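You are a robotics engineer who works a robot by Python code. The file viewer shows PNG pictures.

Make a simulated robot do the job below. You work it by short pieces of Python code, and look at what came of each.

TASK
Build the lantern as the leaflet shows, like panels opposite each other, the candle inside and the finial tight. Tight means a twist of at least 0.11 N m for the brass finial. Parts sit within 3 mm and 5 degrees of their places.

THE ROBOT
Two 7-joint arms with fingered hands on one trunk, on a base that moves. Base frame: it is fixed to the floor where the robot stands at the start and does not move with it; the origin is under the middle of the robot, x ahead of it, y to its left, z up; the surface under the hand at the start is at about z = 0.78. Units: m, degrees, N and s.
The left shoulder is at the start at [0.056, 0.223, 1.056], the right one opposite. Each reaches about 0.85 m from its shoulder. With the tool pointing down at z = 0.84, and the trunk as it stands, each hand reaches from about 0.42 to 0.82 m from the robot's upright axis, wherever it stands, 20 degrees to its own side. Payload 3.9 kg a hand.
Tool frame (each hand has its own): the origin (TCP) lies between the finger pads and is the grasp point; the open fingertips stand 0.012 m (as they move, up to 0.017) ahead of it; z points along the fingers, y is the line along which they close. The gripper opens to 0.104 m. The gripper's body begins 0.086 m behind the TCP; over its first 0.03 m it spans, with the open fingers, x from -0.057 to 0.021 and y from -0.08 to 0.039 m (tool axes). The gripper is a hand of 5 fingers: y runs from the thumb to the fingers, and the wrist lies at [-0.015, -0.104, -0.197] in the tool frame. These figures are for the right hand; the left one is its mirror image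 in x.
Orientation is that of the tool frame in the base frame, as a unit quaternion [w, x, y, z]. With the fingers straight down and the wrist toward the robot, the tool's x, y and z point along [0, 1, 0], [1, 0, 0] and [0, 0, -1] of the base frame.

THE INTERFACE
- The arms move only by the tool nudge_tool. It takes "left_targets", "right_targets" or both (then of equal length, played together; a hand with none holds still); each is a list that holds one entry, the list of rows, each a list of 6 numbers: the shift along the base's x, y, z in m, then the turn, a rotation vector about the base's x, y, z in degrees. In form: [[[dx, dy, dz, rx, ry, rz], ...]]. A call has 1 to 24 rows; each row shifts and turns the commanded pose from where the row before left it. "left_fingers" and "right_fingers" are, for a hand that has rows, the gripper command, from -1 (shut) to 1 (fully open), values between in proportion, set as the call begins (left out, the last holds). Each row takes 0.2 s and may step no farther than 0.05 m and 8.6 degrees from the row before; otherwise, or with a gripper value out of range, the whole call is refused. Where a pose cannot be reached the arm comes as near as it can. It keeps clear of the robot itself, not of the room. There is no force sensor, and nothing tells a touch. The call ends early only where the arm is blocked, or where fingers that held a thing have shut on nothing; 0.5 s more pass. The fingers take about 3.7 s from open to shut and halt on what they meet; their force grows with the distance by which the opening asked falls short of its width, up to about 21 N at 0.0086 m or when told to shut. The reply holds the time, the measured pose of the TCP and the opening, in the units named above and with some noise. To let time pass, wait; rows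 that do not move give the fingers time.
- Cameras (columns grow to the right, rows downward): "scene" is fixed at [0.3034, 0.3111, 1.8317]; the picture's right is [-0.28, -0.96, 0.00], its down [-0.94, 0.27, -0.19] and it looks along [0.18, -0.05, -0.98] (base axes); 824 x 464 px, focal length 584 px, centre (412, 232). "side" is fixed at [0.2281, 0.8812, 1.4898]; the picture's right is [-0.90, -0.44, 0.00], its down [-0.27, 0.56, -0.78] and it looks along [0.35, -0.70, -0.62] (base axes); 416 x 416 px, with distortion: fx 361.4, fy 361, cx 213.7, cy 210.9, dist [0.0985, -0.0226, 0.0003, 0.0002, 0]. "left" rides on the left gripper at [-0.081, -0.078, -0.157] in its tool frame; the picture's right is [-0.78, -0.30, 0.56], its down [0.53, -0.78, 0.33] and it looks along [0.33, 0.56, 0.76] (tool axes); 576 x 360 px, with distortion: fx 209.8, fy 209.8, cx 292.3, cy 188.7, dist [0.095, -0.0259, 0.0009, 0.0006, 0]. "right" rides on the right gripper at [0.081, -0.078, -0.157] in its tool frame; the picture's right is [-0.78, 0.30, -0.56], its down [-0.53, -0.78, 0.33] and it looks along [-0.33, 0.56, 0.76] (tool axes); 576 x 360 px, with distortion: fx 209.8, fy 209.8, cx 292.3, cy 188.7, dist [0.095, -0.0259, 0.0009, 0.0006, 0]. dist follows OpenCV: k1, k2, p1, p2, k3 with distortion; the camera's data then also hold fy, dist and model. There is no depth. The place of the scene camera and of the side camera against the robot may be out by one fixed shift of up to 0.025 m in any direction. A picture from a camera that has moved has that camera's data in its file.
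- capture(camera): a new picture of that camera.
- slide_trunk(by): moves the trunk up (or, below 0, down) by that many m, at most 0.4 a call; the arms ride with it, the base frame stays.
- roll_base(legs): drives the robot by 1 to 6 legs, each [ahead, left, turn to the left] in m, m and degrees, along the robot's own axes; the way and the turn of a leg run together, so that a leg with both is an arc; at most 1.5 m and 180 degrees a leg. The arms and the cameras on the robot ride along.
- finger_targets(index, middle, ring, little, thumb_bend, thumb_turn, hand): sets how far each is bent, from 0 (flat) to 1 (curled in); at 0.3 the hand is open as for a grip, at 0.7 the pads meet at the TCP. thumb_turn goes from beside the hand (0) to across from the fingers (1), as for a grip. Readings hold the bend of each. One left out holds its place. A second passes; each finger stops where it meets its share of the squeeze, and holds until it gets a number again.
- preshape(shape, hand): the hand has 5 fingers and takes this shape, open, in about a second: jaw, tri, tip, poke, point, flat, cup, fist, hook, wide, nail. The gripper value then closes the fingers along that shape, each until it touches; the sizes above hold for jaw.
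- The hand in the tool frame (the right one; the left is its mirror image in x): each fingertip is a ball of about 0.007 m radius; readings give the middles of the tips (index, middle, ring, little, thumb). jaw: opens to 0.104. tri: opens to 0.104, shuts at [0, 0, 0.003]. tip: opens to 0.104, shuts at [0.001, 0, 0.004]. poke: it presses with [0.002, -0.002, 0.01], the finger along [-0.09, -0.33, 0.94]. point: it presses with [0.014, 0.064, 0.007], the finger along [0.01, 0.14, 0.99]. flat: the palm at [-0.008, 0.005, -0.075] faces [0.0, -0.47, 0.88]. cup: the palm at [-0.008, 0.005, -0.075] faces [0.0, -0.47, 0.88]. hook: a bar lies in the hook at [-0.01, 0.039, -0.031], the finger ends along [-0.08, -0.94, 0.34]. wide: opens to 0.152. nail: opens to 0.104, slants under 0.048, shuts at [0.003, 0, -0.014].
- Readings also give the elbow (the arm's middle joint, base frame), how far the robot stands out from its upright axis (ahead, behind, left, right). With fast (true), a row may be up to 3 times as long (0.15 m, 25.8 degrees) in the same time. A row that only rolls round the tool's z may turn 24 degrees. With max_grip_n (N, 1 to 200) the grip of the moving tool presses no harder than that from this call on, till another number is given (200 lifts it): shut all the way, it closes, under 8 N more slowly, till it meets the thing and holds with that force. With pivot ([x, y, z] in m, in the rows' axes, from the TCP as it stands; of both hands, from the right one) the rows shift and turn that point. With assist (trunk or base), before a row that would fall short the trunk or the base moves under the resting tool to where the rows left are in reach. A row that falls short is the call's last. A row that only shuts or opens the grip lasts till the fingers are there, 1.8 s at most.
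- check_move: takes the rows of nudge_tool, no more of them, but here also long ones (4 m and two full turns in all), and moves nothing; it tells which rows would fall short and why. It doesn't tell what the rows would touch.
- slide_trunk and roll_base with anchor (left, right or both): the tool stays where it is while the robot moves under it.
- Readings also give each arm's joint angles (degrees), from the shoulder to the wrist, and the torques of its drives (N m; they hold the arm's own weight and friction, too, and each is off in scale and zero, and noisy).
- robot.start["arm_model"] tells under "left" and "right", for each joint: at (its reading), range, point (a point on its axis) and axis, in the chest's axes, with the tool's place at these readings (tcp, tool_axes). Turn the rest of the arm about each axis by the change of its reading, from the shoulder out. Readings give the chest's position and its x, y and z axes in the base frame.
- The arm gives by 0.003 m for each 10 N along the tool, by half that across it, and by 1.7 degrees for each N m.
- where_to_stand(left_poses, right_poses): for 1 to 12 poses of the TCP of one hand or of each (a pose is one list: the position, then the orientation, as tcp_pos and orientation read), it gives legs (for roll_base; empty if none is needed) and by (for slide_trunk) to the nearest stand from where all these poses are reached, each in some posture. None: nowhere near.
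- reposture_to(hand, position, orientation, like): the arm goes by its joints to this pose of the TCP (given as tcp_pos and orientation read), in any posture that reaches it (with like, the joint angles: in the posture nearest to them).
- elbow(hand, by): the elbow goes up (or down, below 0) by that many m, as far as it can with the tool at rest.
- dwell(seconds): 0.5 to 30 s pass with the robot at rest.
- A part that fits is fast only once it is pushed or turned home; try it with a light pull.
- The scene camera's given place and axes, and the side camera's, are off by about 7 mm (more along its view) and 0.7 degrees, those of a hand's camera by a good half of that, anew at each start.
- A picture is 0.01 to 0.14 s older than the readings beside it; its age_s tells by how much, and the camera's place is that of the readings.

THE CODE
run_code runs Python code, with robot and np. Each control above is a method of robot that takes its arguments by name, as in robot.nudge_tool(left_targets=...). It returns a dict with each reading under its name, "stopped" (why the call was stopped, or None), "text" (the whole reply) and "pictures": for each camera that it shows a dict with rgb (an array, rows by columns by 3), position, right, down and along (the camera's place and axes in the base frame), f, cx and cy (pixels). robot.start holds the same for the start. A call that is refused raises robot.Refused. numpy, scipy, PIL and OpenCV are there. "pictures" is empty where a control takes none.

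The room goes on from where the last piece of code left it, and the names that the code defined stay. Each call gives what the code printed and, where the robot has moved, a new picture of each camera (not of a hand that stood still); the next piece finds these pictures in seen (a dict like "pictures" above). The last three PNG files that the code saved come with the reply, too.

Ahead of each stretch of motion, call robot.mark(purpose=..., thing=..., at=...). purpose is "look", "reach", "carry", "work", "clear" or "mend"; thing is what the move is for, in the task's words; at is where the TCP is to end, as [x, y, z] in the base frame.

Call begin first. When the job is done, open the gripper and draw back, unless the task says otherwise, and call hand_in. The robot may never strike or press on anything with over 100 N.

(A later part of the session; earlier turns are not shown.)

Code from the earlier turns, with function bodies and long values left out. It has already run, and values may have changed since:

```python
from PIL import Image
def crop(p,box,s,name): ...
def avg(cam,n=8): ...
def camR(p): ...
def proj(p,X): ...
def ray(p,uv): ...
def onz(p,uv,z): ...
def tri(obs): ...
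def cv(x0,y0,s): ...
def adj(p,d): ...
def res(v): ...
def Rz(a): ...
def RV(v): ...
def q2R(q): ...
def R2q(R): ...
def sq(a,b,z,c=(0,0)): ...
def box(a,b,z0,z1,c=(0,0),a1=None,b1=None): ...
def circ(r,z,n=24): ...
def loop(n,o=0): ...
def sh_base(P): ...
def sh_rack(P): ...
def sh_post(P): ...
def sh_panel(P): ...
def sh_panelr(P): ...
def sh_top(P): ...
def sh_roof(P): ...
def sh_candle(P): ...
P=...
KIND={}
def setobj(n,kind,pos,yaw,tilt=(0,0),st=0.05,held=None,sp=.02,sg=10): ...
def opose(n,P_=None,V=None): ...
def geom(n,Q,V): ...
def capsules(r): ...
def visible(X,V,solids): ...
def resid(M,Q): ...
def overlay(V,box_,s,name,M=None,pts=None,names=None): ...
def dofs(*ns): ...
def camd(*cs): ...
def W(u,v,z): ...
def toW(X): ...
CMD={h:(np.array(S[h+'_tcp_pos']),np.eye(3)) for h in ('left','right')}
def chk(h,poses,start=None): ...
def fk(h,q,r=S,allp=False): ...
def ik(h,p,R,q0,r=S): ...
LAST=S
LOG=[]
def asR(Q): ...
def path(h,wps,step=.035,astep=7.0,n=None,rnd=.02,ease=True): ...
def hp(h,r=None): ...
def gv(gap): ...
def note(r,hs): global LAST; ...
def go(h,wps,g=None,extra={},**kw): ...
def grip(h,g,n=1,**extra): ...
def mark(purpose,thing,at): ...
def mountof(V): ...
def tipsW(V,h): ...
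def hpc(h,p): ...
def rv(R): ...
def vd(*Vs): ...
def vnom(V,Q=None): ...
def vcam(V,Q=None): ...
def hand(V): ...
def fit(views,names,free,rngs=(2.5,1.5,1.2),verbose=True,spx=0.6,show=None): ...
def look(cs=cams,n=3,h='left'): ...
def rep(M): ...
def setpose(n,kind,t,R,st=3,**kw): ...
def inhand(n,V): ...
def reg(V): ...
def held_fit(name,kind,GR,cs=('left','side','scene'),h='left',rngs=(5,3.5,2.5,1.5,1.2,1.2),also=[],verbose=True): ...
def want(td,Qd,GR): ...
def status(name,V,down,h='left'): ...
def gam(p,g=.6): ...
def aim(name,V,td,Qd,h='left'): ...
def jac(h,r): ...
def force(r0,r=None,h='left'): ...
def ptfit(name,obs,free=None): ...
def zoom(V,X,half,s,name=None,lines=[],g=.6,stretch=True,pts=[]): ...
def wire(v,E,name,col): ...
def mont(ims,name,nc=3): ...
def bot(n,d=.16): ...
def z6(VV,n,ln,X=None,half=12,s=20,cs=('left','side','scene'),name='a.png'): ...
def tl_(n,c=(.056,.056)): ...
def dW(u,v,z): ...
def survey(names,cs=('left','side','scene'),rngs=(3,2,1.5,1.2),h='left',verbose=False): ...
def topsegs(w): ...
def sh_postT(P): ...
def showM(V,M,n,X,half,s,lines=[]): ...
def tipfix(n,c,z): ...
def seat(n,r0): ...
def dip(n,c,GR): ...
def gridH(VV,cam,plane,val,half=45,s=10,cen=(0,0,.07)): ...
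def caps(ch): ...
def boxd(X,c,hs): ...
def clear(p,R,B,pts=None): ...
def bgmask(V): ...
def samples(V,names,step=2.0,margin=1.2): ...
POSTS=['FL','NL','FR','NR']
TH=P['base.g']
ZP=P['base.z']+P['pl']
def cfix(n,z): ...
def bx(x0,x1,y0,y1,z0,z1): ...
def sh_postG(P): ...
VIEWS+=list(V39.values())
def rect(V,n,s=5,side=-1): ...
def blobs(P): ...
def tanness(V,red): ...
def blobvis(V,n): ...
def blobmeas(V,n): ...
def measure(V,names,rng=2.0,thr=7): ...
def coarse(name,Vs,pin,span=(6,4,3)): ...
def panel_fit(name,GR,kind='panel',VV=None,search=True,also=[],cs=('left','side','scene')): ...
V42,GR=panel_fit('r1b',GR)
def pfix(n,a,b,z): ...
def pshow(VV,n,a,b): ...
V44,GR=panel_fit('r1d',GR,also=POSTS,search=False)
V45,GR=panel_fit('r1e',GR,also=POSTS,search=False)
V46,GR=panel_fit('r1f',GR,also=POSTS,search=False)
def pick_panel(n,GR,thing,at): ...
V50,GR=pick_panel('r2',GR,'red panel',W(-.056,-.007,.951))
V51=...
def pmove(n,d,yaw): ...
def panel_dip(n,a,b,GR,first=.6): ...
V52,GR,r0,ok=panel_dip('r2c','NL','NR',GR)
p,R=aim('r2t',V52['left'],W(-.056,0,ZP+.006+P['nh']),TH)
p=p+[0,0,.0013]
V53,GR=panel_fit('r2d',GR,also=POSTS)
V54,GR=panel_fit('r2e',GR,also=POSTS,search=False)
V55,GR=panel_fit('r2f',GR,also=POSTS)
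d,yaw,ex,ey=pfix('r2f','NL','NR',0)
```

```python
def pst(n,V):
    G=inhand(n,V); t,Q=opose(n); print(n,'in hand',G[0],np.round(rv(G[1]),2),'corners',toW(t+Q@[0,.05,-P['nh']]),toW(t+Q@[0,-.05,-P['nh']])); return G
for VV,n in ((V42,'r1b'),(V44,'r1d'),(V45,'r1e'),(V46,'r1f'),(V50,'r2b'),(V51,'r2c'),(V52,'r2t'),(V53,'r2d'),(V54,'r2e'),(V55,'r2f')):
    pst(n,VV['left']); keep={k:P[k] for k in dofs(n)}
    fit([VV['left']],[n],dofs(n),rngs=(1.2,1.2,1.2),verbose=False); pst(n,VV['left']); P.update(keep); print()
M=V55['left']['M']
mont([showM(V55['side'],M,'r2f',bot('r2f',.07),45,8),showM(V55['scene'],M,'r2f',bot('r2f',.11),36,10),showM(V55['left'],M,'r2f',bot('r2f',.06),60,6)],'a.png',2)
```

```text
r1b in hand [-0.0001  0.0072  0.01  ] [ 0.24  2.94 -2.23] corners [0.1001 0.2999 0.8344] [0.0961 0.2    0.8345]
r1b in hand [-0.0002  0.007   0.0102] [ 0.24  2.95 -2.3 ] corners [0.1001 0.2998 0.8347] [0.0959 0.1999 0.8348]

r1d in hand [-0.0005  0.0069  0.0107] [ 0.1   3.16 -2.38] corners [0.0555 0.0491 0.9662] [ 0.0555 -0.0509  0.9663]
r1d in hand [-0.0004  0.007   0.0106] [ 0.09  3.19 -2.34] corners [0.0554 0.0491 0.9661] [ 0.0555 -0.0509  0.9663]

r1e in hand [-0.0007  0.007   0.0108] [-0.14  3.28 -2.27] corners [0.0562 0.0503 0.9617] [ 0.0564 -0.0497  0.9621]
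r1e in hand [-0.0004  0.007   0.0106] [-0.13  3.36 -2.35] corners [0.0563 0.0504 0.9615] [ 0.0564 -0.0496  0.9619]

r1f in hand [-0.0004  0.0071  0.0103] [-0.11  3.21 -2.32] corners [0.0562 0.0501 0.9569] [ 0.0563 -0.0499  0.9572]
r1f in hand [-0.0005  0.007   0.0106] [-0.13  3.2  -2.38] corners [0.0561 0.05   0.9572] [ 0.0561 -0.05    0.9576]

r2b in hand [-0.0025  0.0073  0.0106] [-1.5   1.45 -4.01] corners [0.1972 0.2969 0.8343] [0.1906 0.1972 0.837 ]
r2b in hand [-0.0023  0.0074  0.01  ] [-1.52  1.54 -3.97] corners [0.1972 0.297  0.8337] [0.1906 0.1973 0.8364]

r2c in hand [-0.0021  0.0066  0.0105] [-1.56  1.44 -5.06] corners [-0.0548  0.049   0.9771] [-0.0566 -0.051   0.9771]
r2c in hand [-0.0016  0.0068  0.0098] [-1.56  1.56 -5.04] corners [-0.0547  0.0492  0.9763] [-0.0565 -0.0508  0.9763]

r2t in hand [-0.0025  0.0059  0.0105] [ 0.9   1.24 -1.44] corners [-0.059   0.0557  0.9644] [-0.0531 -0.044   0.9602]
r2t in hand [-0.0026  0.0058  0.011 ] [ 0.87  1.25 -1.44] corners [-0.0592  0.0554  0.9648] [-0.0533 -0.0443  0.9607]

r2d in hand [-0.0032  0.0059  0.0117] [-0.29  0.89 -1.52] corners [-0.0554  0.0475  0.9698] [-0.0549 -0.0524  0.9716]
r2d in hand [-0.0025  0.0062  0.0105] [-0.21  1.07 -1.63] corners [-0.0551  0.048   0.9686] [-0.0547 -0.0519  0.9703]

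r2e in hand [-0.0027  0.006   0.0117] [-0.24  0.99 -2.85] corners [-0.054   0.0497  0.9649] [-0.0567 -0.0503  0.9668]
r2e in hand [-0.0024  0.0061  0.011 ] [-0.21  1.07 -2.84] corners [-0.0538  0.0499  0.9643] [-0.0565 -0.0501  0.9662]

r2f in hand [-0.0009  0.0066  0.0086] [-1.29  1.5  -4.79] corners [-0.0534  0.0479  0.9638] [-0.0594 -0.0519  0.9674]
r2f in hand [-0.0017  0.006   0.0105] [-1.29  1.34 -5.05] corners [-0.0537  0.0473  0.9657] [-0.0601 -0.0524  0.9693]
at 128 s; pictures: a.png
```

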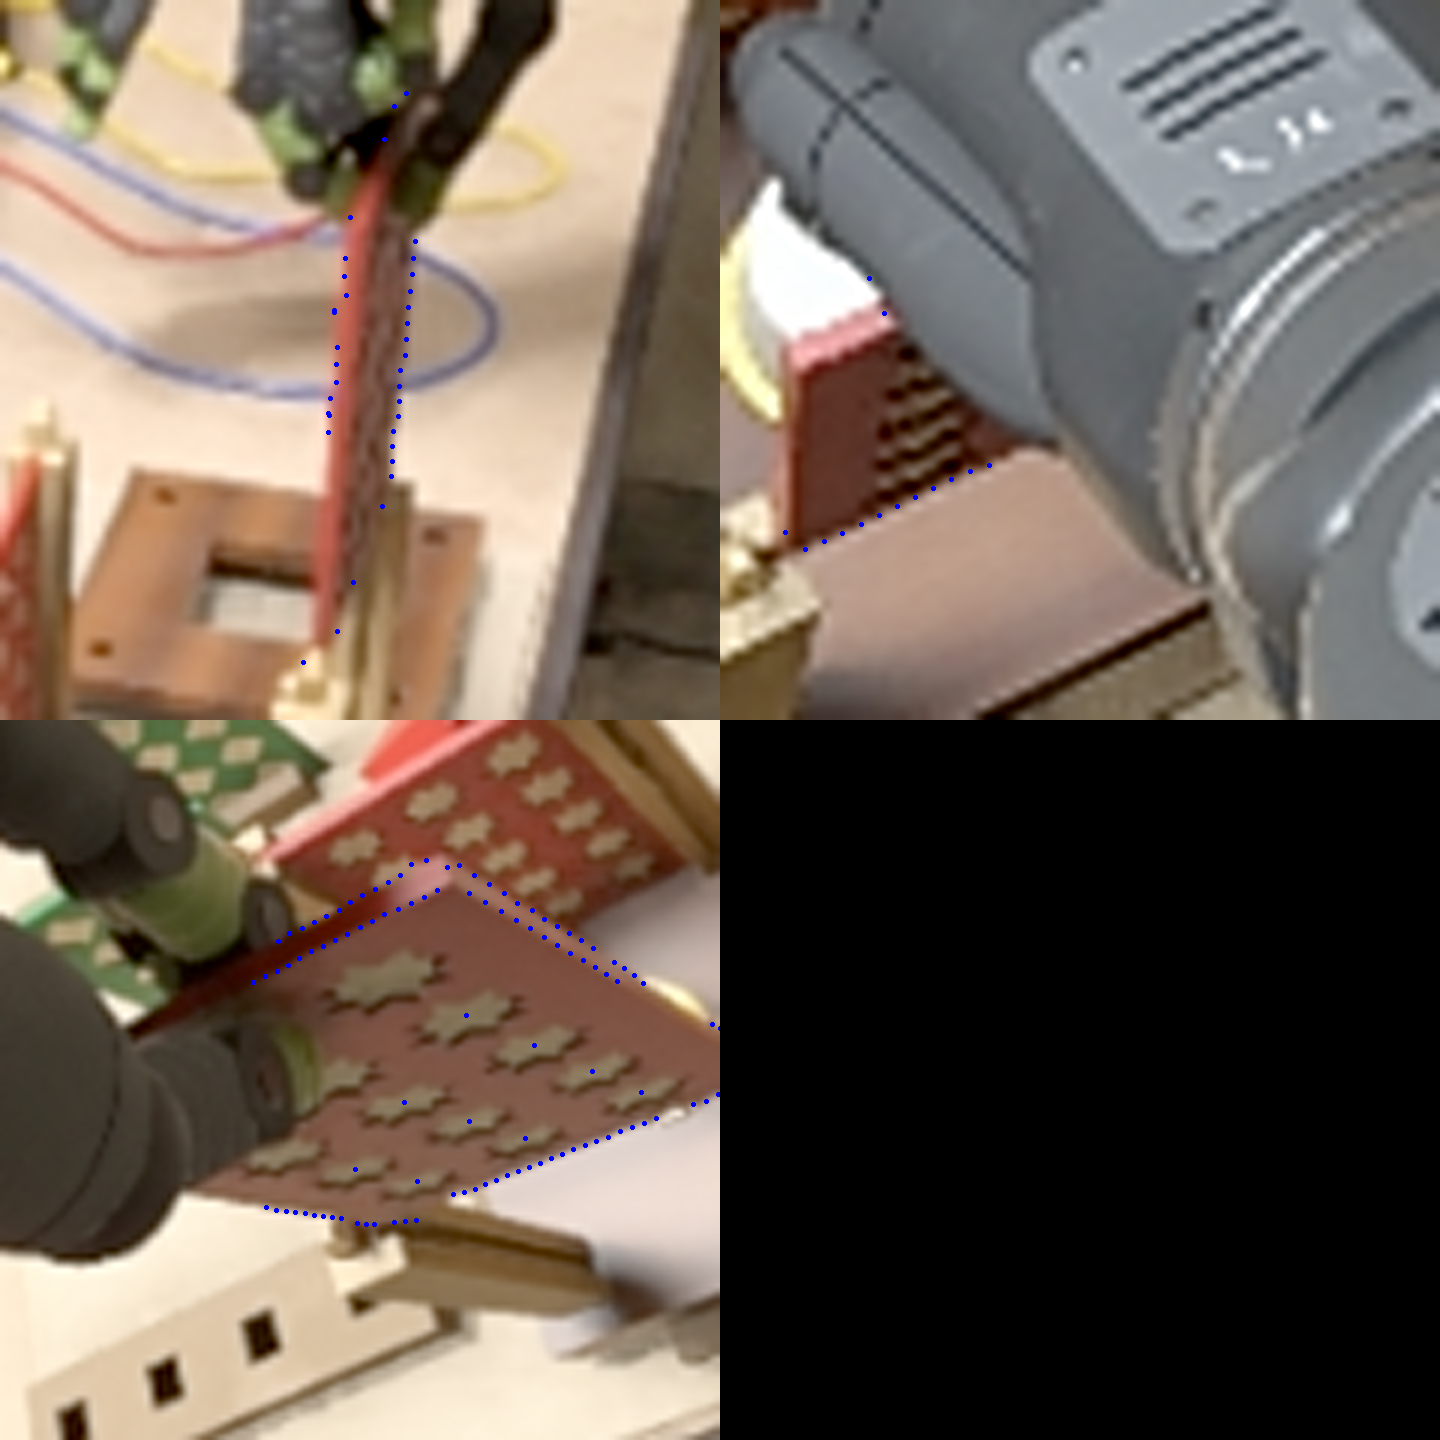

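```python
MEAS2=measure; HELDN=[None]
def measure(V,names,rng=2.0,thr=7):
    return [m for m in MEAS2(V,names,rng,thr) if not(m['n']==HELDN[0] and V['cam'] in('scene','side') and 'blob' not in m)]
PF0=panel_fit
def panel_fit(name,*a,**k):
    HELDN[0]=name; return PF0(name,*a,**k)
V55,GR=panel_fit('r2f',GR,VV=V55,also=POSTS,search=False)
def cfix2(n,a,b,side,z,inset=.0062):
    t,Q=opose(n); c=t+Q@[0,.05*side,-P['nh']]; A,B=opose(a)[0],opose(b)[0]; e=(A-B)*[1,1,0]; e/=np.linalg.norm(e)
    g=(A-e*inset) if side>0 else (B+e*inset); d=g-c; d[2]=ZP+z-c[2]
    print(' corner %+d: across %.2f along %.2f, height %.2f'%(side,1000*(Q[:2,0]@d[:2]),1000*(Q[:2,1]@d[:2]),1000*(c[2]-ZP))); return d
d,yaw,ex,ey=pfix('r2f','NL','NR',.0038)
mark('work','red panel',W(-.056,-.007,.951))
go('left',[pmove('r2f',d*[.9,.85,1],yaw)],n=2); r0=LAST
V56,GR=panel_fit('r2g',GR,also=POSTS,search=False); dl=cfix2('r2g','NL','NR',1,-.0015); dr=cfix2('r2g','NL','NR',-1,0); pshow(V56,'r2g','NL','NR')
```

```text
n 2263 med|e| 0.118
r2f x=446.98(0.52) y=193.39(0.49) z=1114.74(1.14) a=-2.05(0.13) b=-0.06(0.13) g=7.10(0.21)
{('left', 128.4): (18, 0.06)}
{('left', 128.4): (104, 0.09)}
 in hand [-0.0014  0.0062  0.0099] [-1.29  1.4  -4.99] | top [-0.0566  0.0029  1.1147] corners [-0.0536  0.0475  0.9651] [-0.0599 -0.0522  0.9686] | hand err [-0.5  0.1  0.8] [ 0.09 -0.1   0.18]
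   FL [0.0558 0.0556 0.9634]
   NL [-0.0558  0.0563  0.9622]
   FR [ 0.0555 -0.056   0.9637]
   NR [-0.0565 -0.0569  0.9649]
 fix across 0.46 along 2.07 down -0.29 mm yaw 3.34
left t 129.1 W [-0.0544 -0.0023  1.1047] err mm [-0.8 -0.9  0.2] deg [0.08 0.06 0.25] gap 0.0 q [-16.6, 137.5, 61.2, 113.9, 100.5, -81.5, 78.0] tq [12.27, 4.77, 6.03, -4.41, -0.6, 0.07, 0.06]
n 2211 med|e| 0.122
r2g x=446.92(0.51) y=195.63(0.52) z=1114.51(1.17) a=-2.12(0.12) b=0.11(0.14) g=10.77(0.22)
{('left', 129.1): (18, 0.05)}
{('left', 129.1): (97, 0.09)}
 in hand [-0.0013  0.0064  0.0098] [-1.21  1.49 -4.66] | top [-0.0562  0.0051  1.1145] corners [-0.0565  0.0497  0.9648] [-0.0565 -0.0503  0.9685] | hand err [-0.7  0.3  0.3] [-0.04 -0.02  0.18]
   FL [0.0558 0.0557 0.9635]
   NL [-0.0559  0.0561  0.9625]
   FR [ 0.0554 -0.0558  0.964 ]
   NR [-0.0563 -0.0562  0.9646]
 corner +1: across 0.59 along 0.28, height 1.44
 corner -1: across 0.17 along 0.30, height 5.13
at 129 s; pictures: scene, left, side, a.png
```

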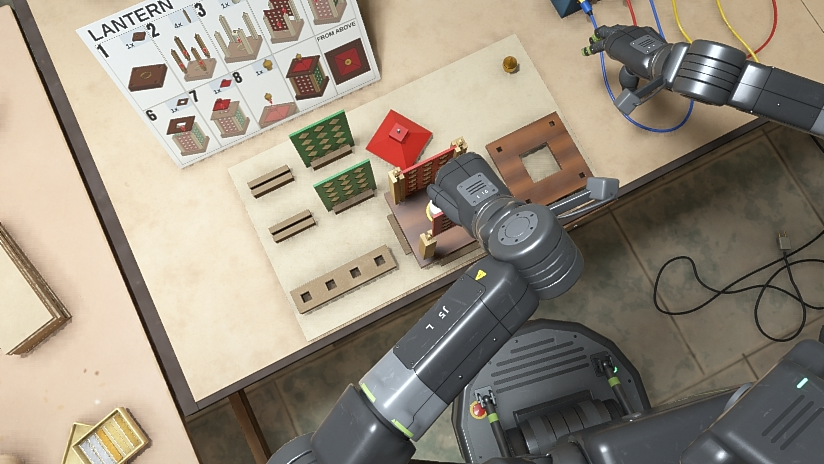

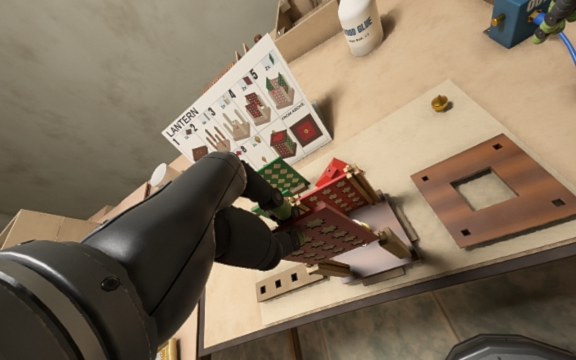

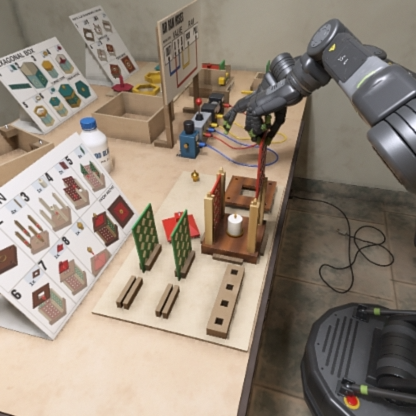

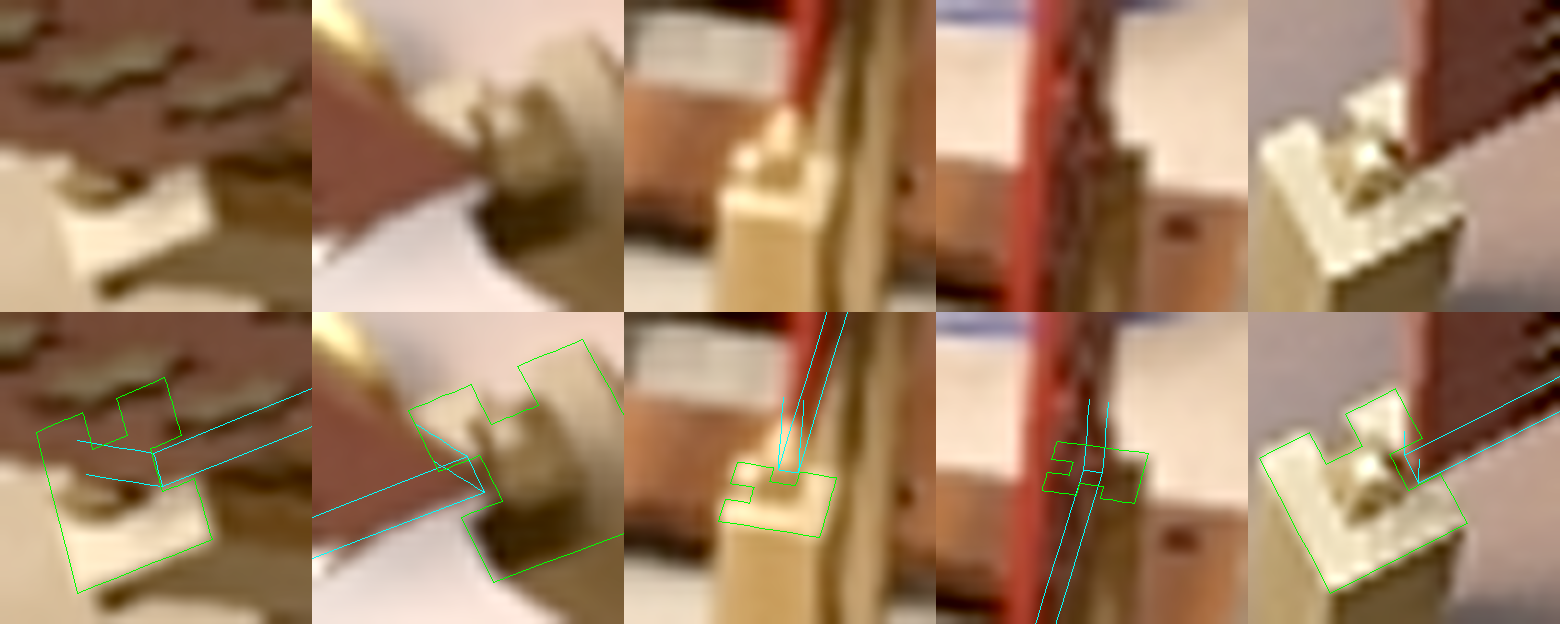

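```python
p=CMD['left'][0].copy()
go('left',[(p+dW(.0007,0,0),None)],n=1)
V57,GR=panel_fit('r2h',GR,also=POSTS,search=False); dl=cfix2('r2h','NL','NR',1,-.0018); dr=cfix2('r2h','NL','NR',-1,0)
ex=toW(dl+W(0,0,0))[0]
if -.0005<ex<.0002:
    go('left',[(CMD['left'][0]+[0,0,dl[2]],None)],n=2,ease=False); F=force(r0)
    V57,GR=panel_fit('r2h',GR,also=POSTS,search=False); dl=cfix2('r2h','NL','NR',1,-.0018); dr=cfix2('r2h','NL','NR',-1,0)
pshow(V57,'r2h','NL','NR')
```

```text
left t 129.4 W [-0.0544 -0.0022  1.1045] err mm [-1.5 -0.9 -0. ] deg [0.08 0.06 0.16] gap 0.0 q [-16.6, 137.5, 61.2, 113.9, 100.5, -81.5, 78.0] tq [11.89, 4.77, 6.32, -4.6, -0.59, 0.15, -0.05]
n 2205 med|e| 0.125
r2h x=446.82(0.51) y=195.75(0.52) z=1114.40(1.17) a=-2.06(0.13) b=0.11(0.14) g=10.78(0.22)
{('left', 129.4): (18, 0.05)}
{('left', 129.4): (95, 0.12)}
 in hand [-0.0013  0.0064  0.0097] [-1.21  1.48 -4.64] | top [-0.0563  0.0053  1.1144] corners [-0.0566  0.0499  0.9647] [-0.0565 -0.05    0.9683] | hand err [-1.5  0.4  0.3] [ 0.02 -0.01  0.17]
   FL [0.0558 0.0557 0.9636]
   NL [-0.0559  0.0562  0.9626]
   FR [ 0.0554 -0.0558  0.9639]
   NR [-0.0564 -0.0562  0.9642]
 corner +1: across 0.63 along 0.03, height 1.38
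 corner -1: across 0.19 along 0.01, height 4.97
at 129 s; pictures: scene, side, a.png
```

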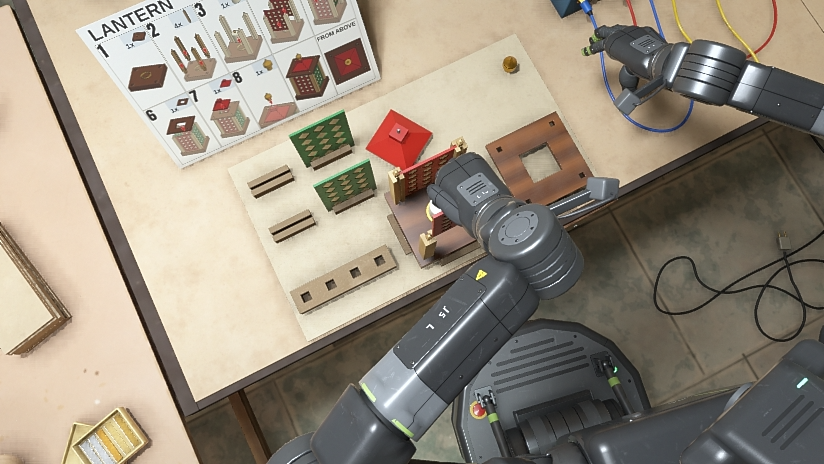

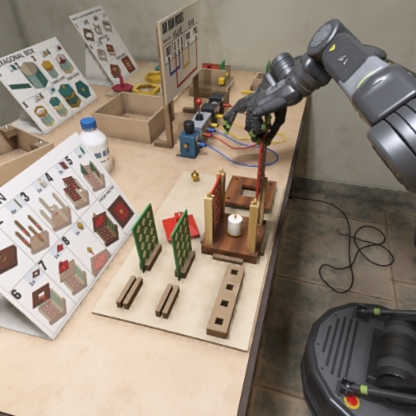

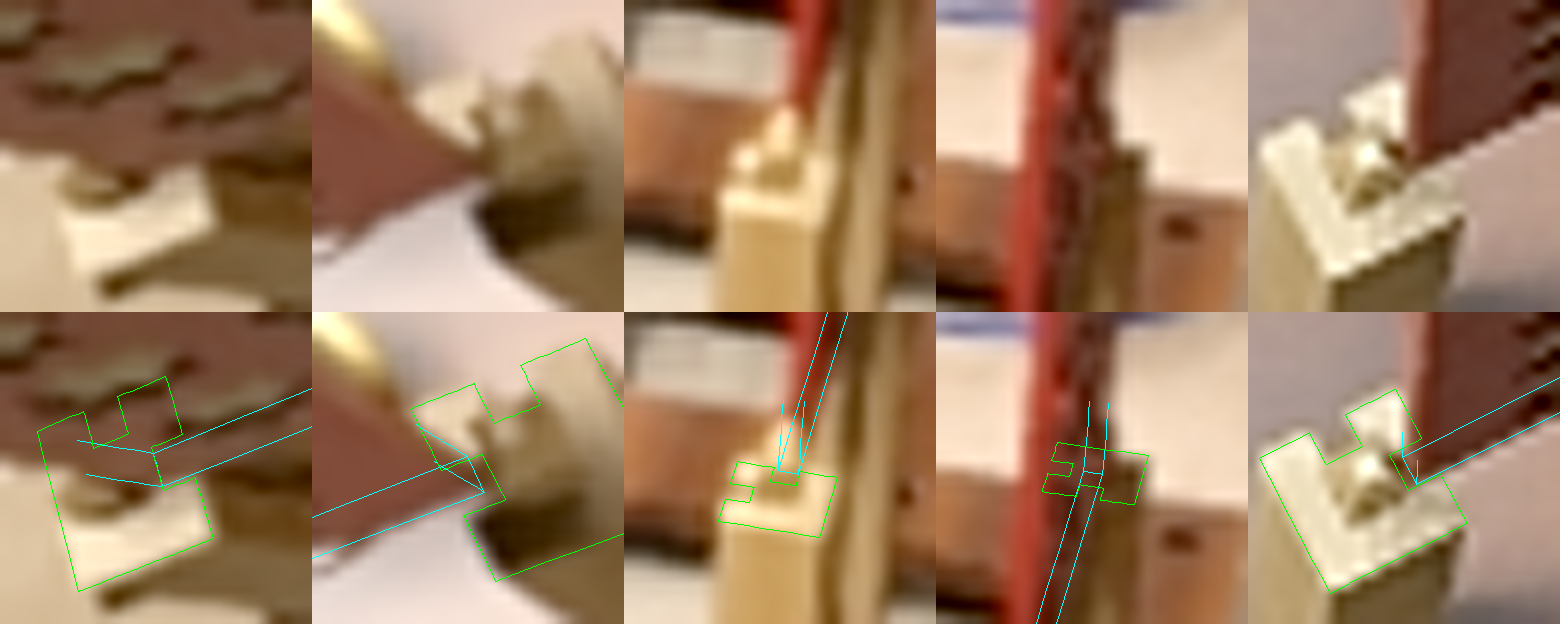

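```python
import inspect
V58,GR=panel_fit('r2i',GR,also=POSTS,search=False)
d1=cfix2('r2i','NL','NR',1,0); d2=cfix2('r2i','NL','NR',-1,0); pshow(V58,'r2i','NL','NR')
print(LAST.keys())
```

```text
n 2210 med|e| 0.125
r2i x=446.77(0.51) y=195.70(0.52) z=1114.52(1.17) a=-2.07(0.13) b=0.11(0.14) g=10.76(0.22)
{('left', 129.4): (18, 0.04)}
{('left', 129.4): (97, 0.12)}
 in hand [-0.0014  0.0064  0.0099] [-1.22  1.48 -4.66] | top [-0.0563  0.0052  1.1145] corners [-0.0566  0.0499  0.9648] [-0.0566 -0.0501  0.9684] | hand err [-1.5  0.4  0.3] [ 0.02 -0.01  0.17]
   FL [0.0558 0.0557 0.9636]
   NL [-0.0559  0.0562  0.9625]
   FR [ 0.0553 -0.0558  0.9639]
   NR [-0.0564 -0.0562  0.9641]
 corner +1: across 0.66 along 0.09, height 1.49
 corner -1: across 0.25 along 0.09, height 5.10
dict_keys(['stopped', 'text', 'time_s', 'left_tcp_pos', 'left_orientation', 'left_finger_gap', 'left_shape', 'left_bend', 'left_fingertips', 'left_joint angles', 'left_joint torques', 'left_elbow', 'right_tcp_pos', 'right_orientation', 'right_finger_gap', 'right_shape', 'right_bend', 'right_fingertips', 'right_joint angles', 'right_joint torques', 'right_elbow', "left joints allow a turn about the tool's z of", 'trunk travel left (down, up)', 'robot x, y, heading', 'stands out', 'chest position', 'chest axes', 'pictures'])
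at 129 s; pictures: a.png
```

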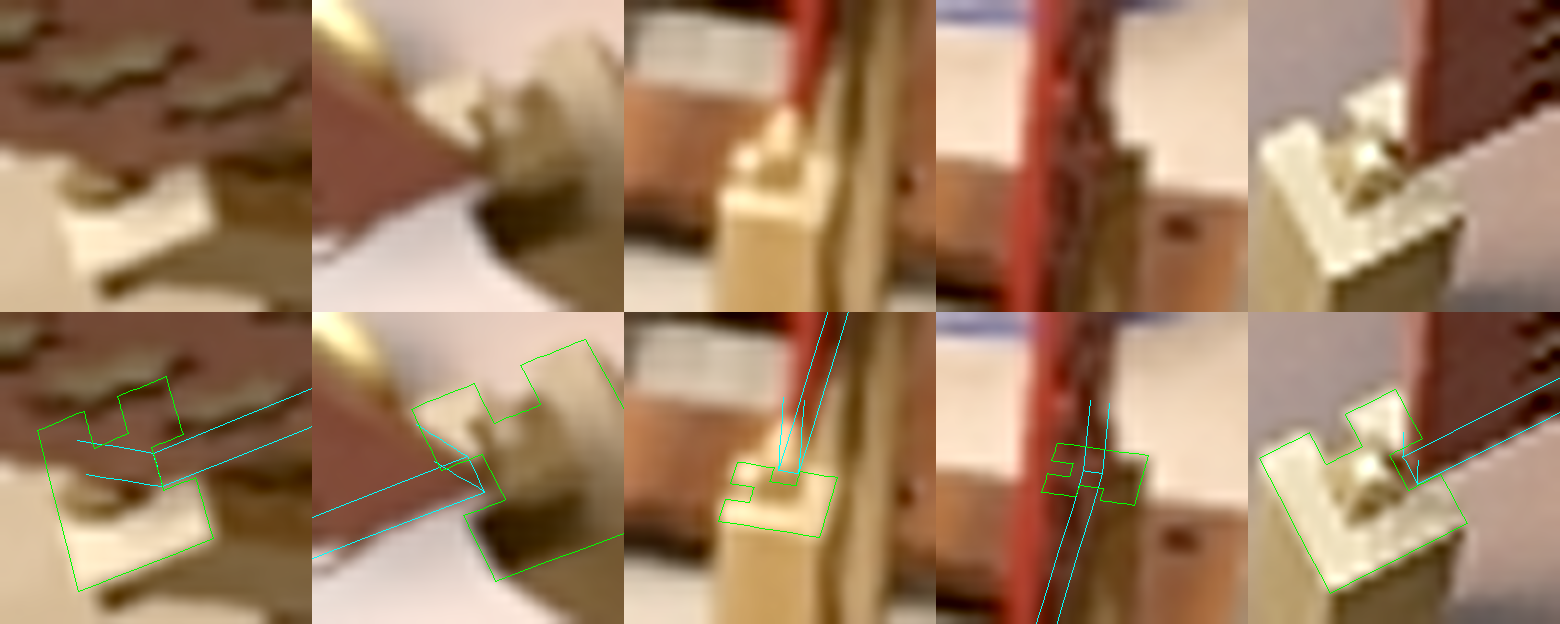

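```python
go('left',[(CMD['left'][0]+dW(.0002,0,-.001),None)],n=2,ease=False)
V58,GR=panel_fit('r2j',GR,also=POSTS,search=False)
d1=cfix2('r2j','NL','NR',1,0); d2=cfix2('r2j','NL','NR',-1,0); pshow(V58,'r2j','NL','NR')
```

```text
left t 130.0 W [-0.0542 -0.0025  1.1063] err mm [-1.5 -1.2  2.8] deg [ 0.17 -0.01  0.16] gap 0.0 q [-16.7, 137.7, 61.2, 113.8, 100.4, -81.4, 78.0] tq [11.76, 3.82, 5.98, -4.46, -0.67, 0.18, -0.04]
n 2200 med|e| 0.12
r2j x=447.02(0.55) y=194.28(0.54) z=1115.41(1.25) a=-1.68(0.14) b=0.03(0.15) g=11.88(0.22)
{('left', 130.0): (18, 0.08)}
{('left', 130.0): (88, 0.07)}
 in hand [-0.002   0.0061  0.0108] [-0.9   1.38 -3.55] | top [-0.0564  0.0038  1.1154] corners [-0.0574  0.0494  0.966 ] [-0.0554 -0.0505  0.969 ] | hand err [-1.1 -0.7  1.2] [ 0.09 -0.02  0.17]
   FL [0.0557 0.0557 0.9635]
   NL [-0.056   0.0562  0.9625]
   FR [ 0.0555 -0.0559  0.9638]
   NR [-0.0564 -0.0564  0.9642]
 corner +1: across 1.37 along 0.52, height 2.69
 corner -1: across -1.01 along 0.32, height 5.62
at 130 s; pictures: scene, side, a.png
```

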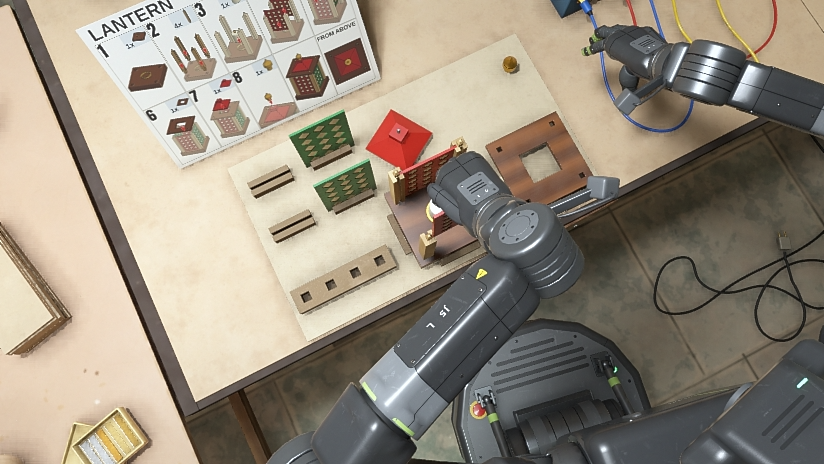

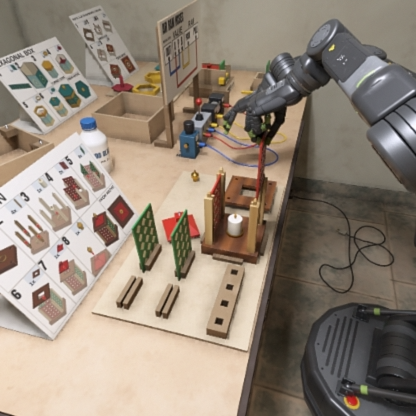

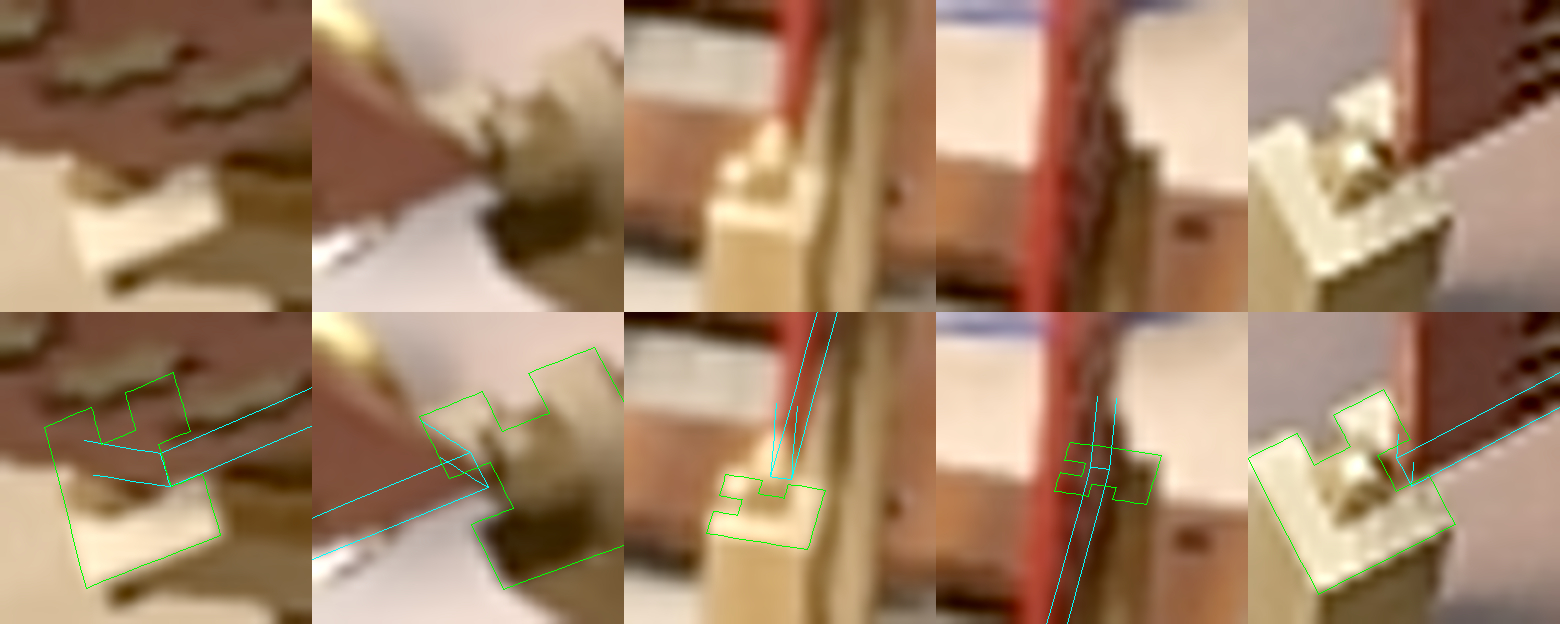

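```python
for r in LOG[-22:]:
    print(r['time_s'],r['left_finger_gap'],r['left_bend'],np.round(np.array(r['left_fingertips'])[[0,1,4]]*1000,1).tolist() if not isinstance(r['left_fingertips'],dict) else r['left_fingertips'])
print([k for k in KIND if k.startswith('r2')])
for V in VIEWS:
    if V['cam']=='left':
        for n in V['objs']:
            if n.startswith('r2') and n!='r2':
                G=inhand(n,V); print(V['r']['time_s'],n,np.round(G[0]*1000,1),np.round(rv(G[1]),2))
Image.fromarray(V58['left']['p']['rgb']).resize((1440,900),Image.BICUBIC).save('a.png')
```

```text
99.3 0.0017 [0.7, 0.71, 0.99, 1.0, 0.68, 1.0] [[-9.5, 4.8, 4.0], [8.3, 5.4, 2.9], [0.5, -8.4, 2.1]]
100.7 0.0017 [0.7, 0.71, 1.0, 1.0, 0.68, 1.0] [[-9.5, 4.8, 4.0], [8.3, 5.4, 2.9], [0.5, -8.4, 2.1]]
103.6 0.0017 [0.7, 0.71, 1.0, 1.0, 0.68, 1.0] [[-9.5, 4.8, 4.0], [8.3, 5.4, 2.9], [0.5, -8.4, 2.1]]
104.7 0.0017 [0.7, 0.71, 1.0, 1.0, 0.68, 1.0] [[-9.5, 4.8, 4.0], [8.3, 5.4, 2.9], [0.5, -8.4, 2.1]]
105.6 0.0016 [0.7, 0.71, 1.0, 1.0, 0.68, 1.0] [[-9.5, 4.8, 4.0], [8.3, 5.4, 2.9], [0.5, -8.4, 2.1]]
106.4 0.0016 [0.7, 0.71, 1.0, 1.0, 0.68, 1.0] [[-9.5, 4.8, 4.0], [8.3, 5.4, 2.9], [0.5, -8.4, 2.1]]
108.0 0.0017 [0.7, 0.71, 1.0, 1.0, 0.68, 1.0] [[-9.5, 4.8, 4.0], [8.3, 5.4, 2.9], [0.5, -8.4, 2.1]]
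109.8 0.0006 [0.7, 0.71, 1.0, 1.0, 0.69, 1.0] [[-9.5, 4.8, 4.0], [8.3, 5.4, 2.9], [0.3, -9.3, 3.3]]
110.5 0.0006 [0.7, 0.71, 1.0, 1.0, 0.69, 1.0] [[-9.5, 4.8, 4.0], [8.3, 5.4, 2.9], [0.3, -9.3, 3.3]]
113.0 0.0216 [0.61, 0.62, 0.95, 0.96, 0.61, 1.0] [[-8.6, 18.4, 4.2], [9.1, 18.4, 4.4], [0.6, -18.6, 2.7]]
116.8 0.0215 [0.61, 0.62, 0.95, 0.96, 0.61, 1.0] [[-8.6, 18.4, 4.2], [9.1, 18.4, 4.4], [0.6, -18.6, 2.7]]
118.1 0.0 [0.68, 0.71, 0.97, 0.98, 0.68, 1.0] [[-8.0, 2.8, 3.7], [9.1, 3.7, 3.3], [0.4, -11.6, 2.9]]
119.7 0.0 [0.69, 0.71, 1.0, 1.0, 0.68, 1.0] [[-8.3, 2.4, 4.2], [9.1, 4.2, 3.9], [1.0, -11.5, 2.1]]
123.8 0.0 [0.69, 0.71, 1.0, 1.0, 0.68, 1.0] [[-9.6, 2.3, 4.6], [7.5, 3.9, 4.4], [0.2, -10.6, 2.9]]
124.6 0.0 [0.68, 0.71, 1.0, 1.0, 0.69, 1.0] [[-8.4, 2.7, 3.9], [7.5, 3.9, 4.4], [0.2, -10.6, 2.9]]
125.5 0.0 [0.68, 0.71, 1.0, 1.0, 0.69, 1.0] [[-8.4, 2.7, 3.9], [10.2, 3.4, 3.8], [0.2, -10.6, 2.9]]
126.8 0.0 [0.68, 0.71, 1.0, 1.0, 0.69, 1.0] [[-8.4, 2.7, 3.9], [8.7, 3.8, 3.6], [0.2, -10.6, 2.9]]
127.5 0.0 [0.68, 0.71, 1.0, 1.0, 0.69, 1.0] [[-8.4, 2.7, 3.9], [8.7, 3.8, 3.6], [0.0, -9.8, 3.2]]
128.4 0.0 [0.69, 0.71, 1.0, 1.0, 0.69, 1.0] [[-10.4, 1.4, 3.9], [6.3, 3.4, 4.4], [0.0, -9.8, 3.2]]
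129.1 0.0 [0.69, 0.71, 1.0, 1.0, 0.69, 1.0] [[-9.0, 2.8, 4.1], [6.3, 3.4, 4.4], [0.0, -9.8, 3.2]]
129.4 0.0 [0.69, 0.71, 1.0, 1.0, 0.69, 1.0] [[-9.0, 2.8, 4.1], [6.3, 3.4, 4.4], [0.0, -9.8, 3.2]]
130.0 0.0 [0.68, 0.71, 1.0, 1.0, 0.69, 1.0] [[-9.0, 2.8, 4.1], [7.3, 3.7, 4.1], [0.0, -9.8, 3.2]]
['r2', 'r2b', 'r2c', 'r2t', 'r2d', 'r2e', 'r2f', 'r2g', 'r2h', 'r2i', 'r2j']
at 130 s; pictures: a.png
```

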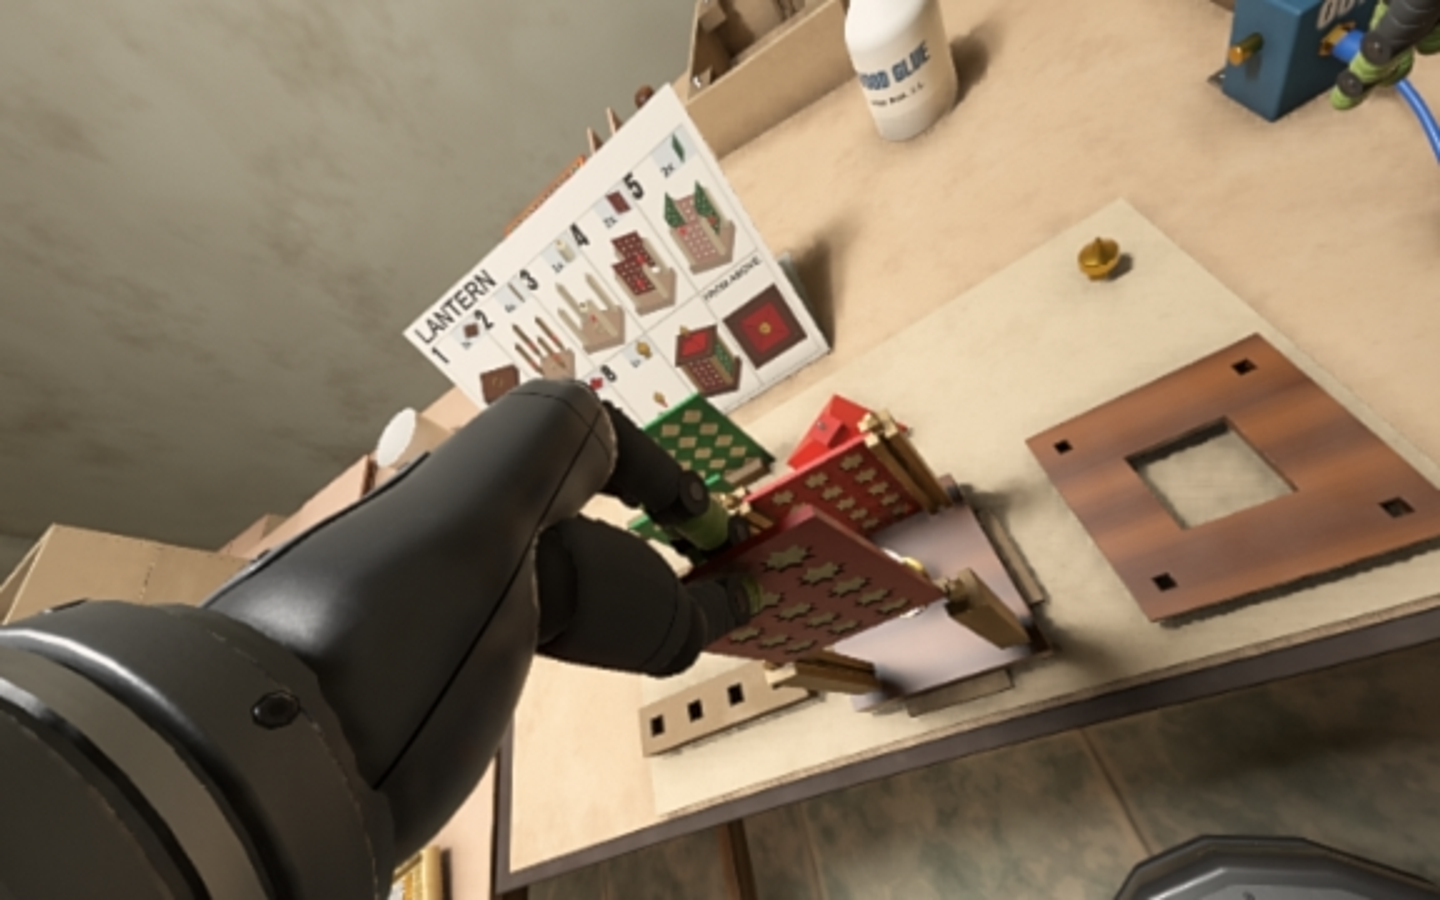

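```python
out=[]
for k,v in list(globals().items()):
    if isinstance(v,dict) and 'left' in v and isinstance(v['left'],dict) and 'objs' in v['left']:
        V=v['left']
        for n in V['objs']:
            if n[:2] in('r1','r2') and len(n)>2:
                G=inhand(n,V); out.append((V['r']['time_s'],k,n,np.round(G[0]*1000,1),np.round(rv(G[1]),2),np.round((G[0]+G[1]@[0,.05,-.148])*1000,1),np.round((G[0]+G[1]@[0,-.05,-.148])*1000,1)))
for o in sorted(out,key=lambda o:o[0]): print(*o)
print({k:round(v*1000,2) for k,v in P.items() if '.' not in k})
print(LAST['text'])
```

```text
99.3 V41 r1a [-0.9  7.3 10. ] [-0.03  1.74 -0.65] [  -4.8   57.2 -137.9] [  -5.9  -42.8 -137.9]
100.7 V42 r1b [-0.1  7.2 10. ] [ 0.24  2.94 -2.23] [  -5.7   57.9 -137.7] [  -9.6  -42.  -138. ]
103.6 V43 r1c [-0.4  7.  10.5] [ 0.07  3.09 -2.42] [  -6.2   57.3 -137.3] [ -10.5  -42.6 -137.3]
104.7 V44 r1d [-0.5  6.9 10.7] [ 0.1   3.16 -2.38] [  -6.6   57.3 -137.1] [ -10.7  -42.6 -137.2]
105.6 V45 r1e [-0.7  7.  10.8] [-0.14  3.28 -2.27] [  -7.2   56.8 -137.1] [ -11.1  -43.2 -136.8]
106.4 V46 r1f [-0.4  7.1 10.3] [-0.11  3.21 -2.32] [  -6.6   57.  -137.6] [ -10.7  -42.9 -137.3]
108.0 V47 r1g [-0.2  7.1  9.9] [ 0.19  3.45 -2.18] [  -7.2   57.7 -137.7] [ -11.   -42.2 -137.9]
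110.5 V48 r1h [0.3 7.5 9.2] [ 0.14  3.11 -2.3 ] [  -5.8   58.  -138.5] [  -9.8  -42.  -138.7]
119.7 V50 r2b [-2.5  7.3 10.6] [-1.5   1.45 -4.01] [  -2.9   53.4 -138.7] [  -9.9  -46.3 -136. ]
123.8 V51 r2c [-2.1  6.6 10.5] [-1.56  1.44 -5.06] [  -1.5   52.6 -138.8] [ -10.3  -47.  -136. ]
125.5 V52 r2t [-2.5  5.9 10.5] [ 0.9   1.24 -1.44] [  -4.4   58.3 -136.6] [  -6.9  -41.7 -138.2]
126.8 V53 r2d [-3.2  5.9 11.7] [-0.29  0.89 -1.52] [  -4.2   55.2 -136.5] [  -6.8  -44.8 -136. ]
127.5 V54 r2e [-2.7  6.  11.7] [-0.24  0.99 -2.85] [  -2.8   55.3 -136.5] [  -7.8  -44.5 -136.1]
128.4 VV r2f [-1.4  6.2  9.9] [-1.29  1.4  -4.99] [  -0.8   52.8 -139.2] [  -9.5  -46.7 -136.9]
128.4 V55 r2f [-1.4  6.2  9.9] [-1.29  1.4  -4.99] [  -0.8   52.8 -139.2] [  -9.5  -46.7 -136.9]
129.1 V56 r2g [-1.3  6.4  9.8] [-1.21  1.49 -4.66] [  -1.3   53.2 -139.3] [  -9.4  -46.4 -137. ]
129.4 V57 r2h [-1.3  6.4  9.7] [-1.21  1.48 -4.64] [  -1.3   53.3 -139.3] [  -9.3  -46.4 -137.1]
130.0 V58 r2j [-2.   6.1 10.8] [-0.9   1.38 -3.55] [  -2.6   53.8 -138. ] [  -8.8  -46.  -136.3]
{'bs': np.float64(149.71), 'bt': np.float64(24.0), 'hp': np.float64(111.97), 'hs': np.float64(14.3), 'ra': np.float64(43.99), 'rb': np.float64(189.58), 'rt': np.float64(22.92), 'pw': np.float64(19.67), 'pl': np.float64(149.99), 'nt': np.float64(4.23), 'nw': np.float64(100.03), 'nh': np.float64(147.99), 'ts': np.float64(149.43), 'tt': np.float64(10.0), 'tc': np.float64(59.92), 'th': np.float64(9.02), 'fs': np.float64(92.02), 'fh': np.float64(30.41), 'fk': np.float64(26.0), 'fh2': np.float64(44.14), 'cr': np.float64(18.85), 'ch': np.float64(47.81), 'tw': 13.0, 'tl': 20.0, 'ri': np.float64(20.08), 'ro': np.float64(24.12), 'gw': np.float64(5.18), 'gd': np.float64(4.65), 'qw': np.float64(7.95), 'qh': np.float64(10.11), 'qt': np.float64(3.15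), 'qz': np.float64(16.14), 'ny': np.float64(27.96), 'nz': np.float64(26.88), 'n0': np.float64(74.06), 'nd': np.float64(0.85)}
time_s: 130.0
left_tcp_pos: [0.4503, 0.1885, 1.1063]
left_orientation: [0.012, 0.606, 0.796, 0.005]
left_finger_gap: 0.0
left_shape: tri
left_bend: [0.68, 0.71, 1.0, 1.0, 0.69, 1.0]
left_fingertips: [[-0.009, 0.0028, 0.0041], [0.0073, 0.0037, 0.0041], [0.0251, -0.0047, -0.0658], [0.0371, -0.0063, -0.0703], [0.0, -0.0098, 0.0032]]
left_joint angles: [-16.7, 137.7, 61.2, 113.8, 100.4, -81.4, 78.0]
left_joint torques: [11.76, 3.82, 5.98, -4.46, -0.67, 0.18, -0.04]
left_elbow: [0.1751, 0.4304, 1.2774]
right_tcp_pos: [0.6155, -0.1158, 0.9503]
right_orientation: [0.001, 0.638, 0.77, -0.001]
right_finger_gap: 0.1037
right_shape: jaw
right_bend: [0.3, 0.3, 0.3, 0.3, 0.3, 0.97]
right_fingertips: [[0.0057, 0.0582, 0.0032], [-0.0107, 0.0595, 0.0029], [-0.0282, 0.0587, 0.0001], [-0.043, 0.0574, -0.0192], [0.0002, -0.059, 0.0016]]
right_joint angles: [112.1, 34.1, -91.9, 90.5, -106.9, 69.9, -130.4]
right_joint torques: [17.18, -0.56, 6.25, -1.66, -0.58, -0.49, 0.03]
right_elbow: [0.3319, -0.3902, 1.1185]
left joints allow a turn about the tool's z of: [160.0, -40.0]
trunk travel left (down, up): [-0.179, 0.212]
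robot x, y, heading: [0.0027, 0.0004, -0.0]
stands out: [0.694, 0.422, 0.506, 0.457]
chest position: [0.0188, -0.0, 1.0607]
chest axes: [[0.9867, 0.0, -0.1627], [0.0, 1.0, -0.0002], [0.1627, 0.0002, 0.9867]]
at 130 s; pictures: none, as the robot has not moved
```

```python
def gorows(h,wps,g=None,extra={}):
    "each waypoint: (p,R,number of rows)"
    p,R=CMD[h]; rows=[]
    for q,Q,k in wps:
        Q=R if Q is None else asR(Q); q=np.array(q,float)
        rows+=[[float(x) for x in np.r_[(q-p)/k,rv(Q@R.T)/k]]]*k; p,R=q,Q
    a={h+'_targets':[rows]}
    if g is not None: a[h+'_fingers']=g
    r=robot.nudge_tool(**a,**extra); CMD[h]=(p,R); return note(r,[h])
def cpose(n,V,c,tilt,yaw=0,side=1):
    Q=Rz(P['base.g']+yaw)@RV([tilt,0,0]); return aim(n,V,np.array(c)-Q@[0,.05*side,-P['nh']],Q)
V=V58['left']; r0=LAST
wps=[cpose('r2j',V,W(u,v,ZP+z),-4)+(k,) for u,v,z,k in [(-.0578,.0442,.002,3),(-.0578,.0442,-.003,2),(-.0578,.048,-.003,1),(-.0542,.0495,-.003,3),(-.056,.053,-.003,2)]]
print(toW(CMD['left'][0])); 
for w in wps: print(toW(w[0]),rv(w[1]@CMD['left'][1].T))
gorows('left',wps); force(r0)
V59,GR=panel_fit('r2k',GR,also=POSTS,search=False)
d1=cfix2('r2k','NL','NR',1,0); d2=cfix2('r2k','NL','NR',-1,0); pshow(V59,'r2k','NL','NR')
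```

```text
[-0.0525 -0.0016  1.1035]
[-0.054  -0.0012  1.1048] [-2.2666 -0.4887 -1.1237]
[-0.054  -0.0012  1.0998] [-2.2666 -0.4887 -1.1237]
[-0.054   0.0026  1.0998] [-2.2666 -0.4887 -1.1237]
[-0.0504  0.0041  1.0998] [-2.2666 -0.4887 -1.1237]
[-0.0522  0.0076  1.0998] [-2.2666 -0.4887 -1.1237]
left t 132.7 W [-0.0523  0.006   1.1014] err mm [ 0.2 -1.6  1.6] deg [ 0.15 -0.08  0.14] gap 0.0 q [-16.5, 134.1, 60.5, 115.4, 99.6, -79.4, 76.9] tq [12.05, 4.75, 6.42, -4.34, -0.55, 0.19, -0.01]
 force [-1.  -1.6  0.8] torque [ 0.26 -0.01  0.18]
n 2064 med|e| 0.127
r2k x=452.73(0.88) y=205.03(0.68) z=1111.63(1.80) a=-4.41(0.20) b=4.00(0.29) g=12.07(0.37)
{('left', 132.7): (8, 0.09)}
{('left', 132.7): (58, 0.27)}
 in hand [0.0035 0.0055 0.0116] [-1.34  5.38 -2.16] | top [-0.0487  0.0133  1.1116] corners [-0.0601  0.0515  0.9606] [-0.0575 -0.0481  0.9683] | hand err [ 0.6 -0.6  0.4] [ 0.22 -0.09  0.22]
   FL [0.0558 0.0557 0.9636]
   NL [-0.056   0.0561  0.9628]
   FR [ 0.0556 -0.0563  0.9635]
   NR [-0.0561 -0.0566  0.9633]
 corner +1: across 4.07 along -1.73, height -2.73
 corner -1: across 1.40 along -2.30, height 4.95
at 133 s; pictures: scene, left, side, a.png
```

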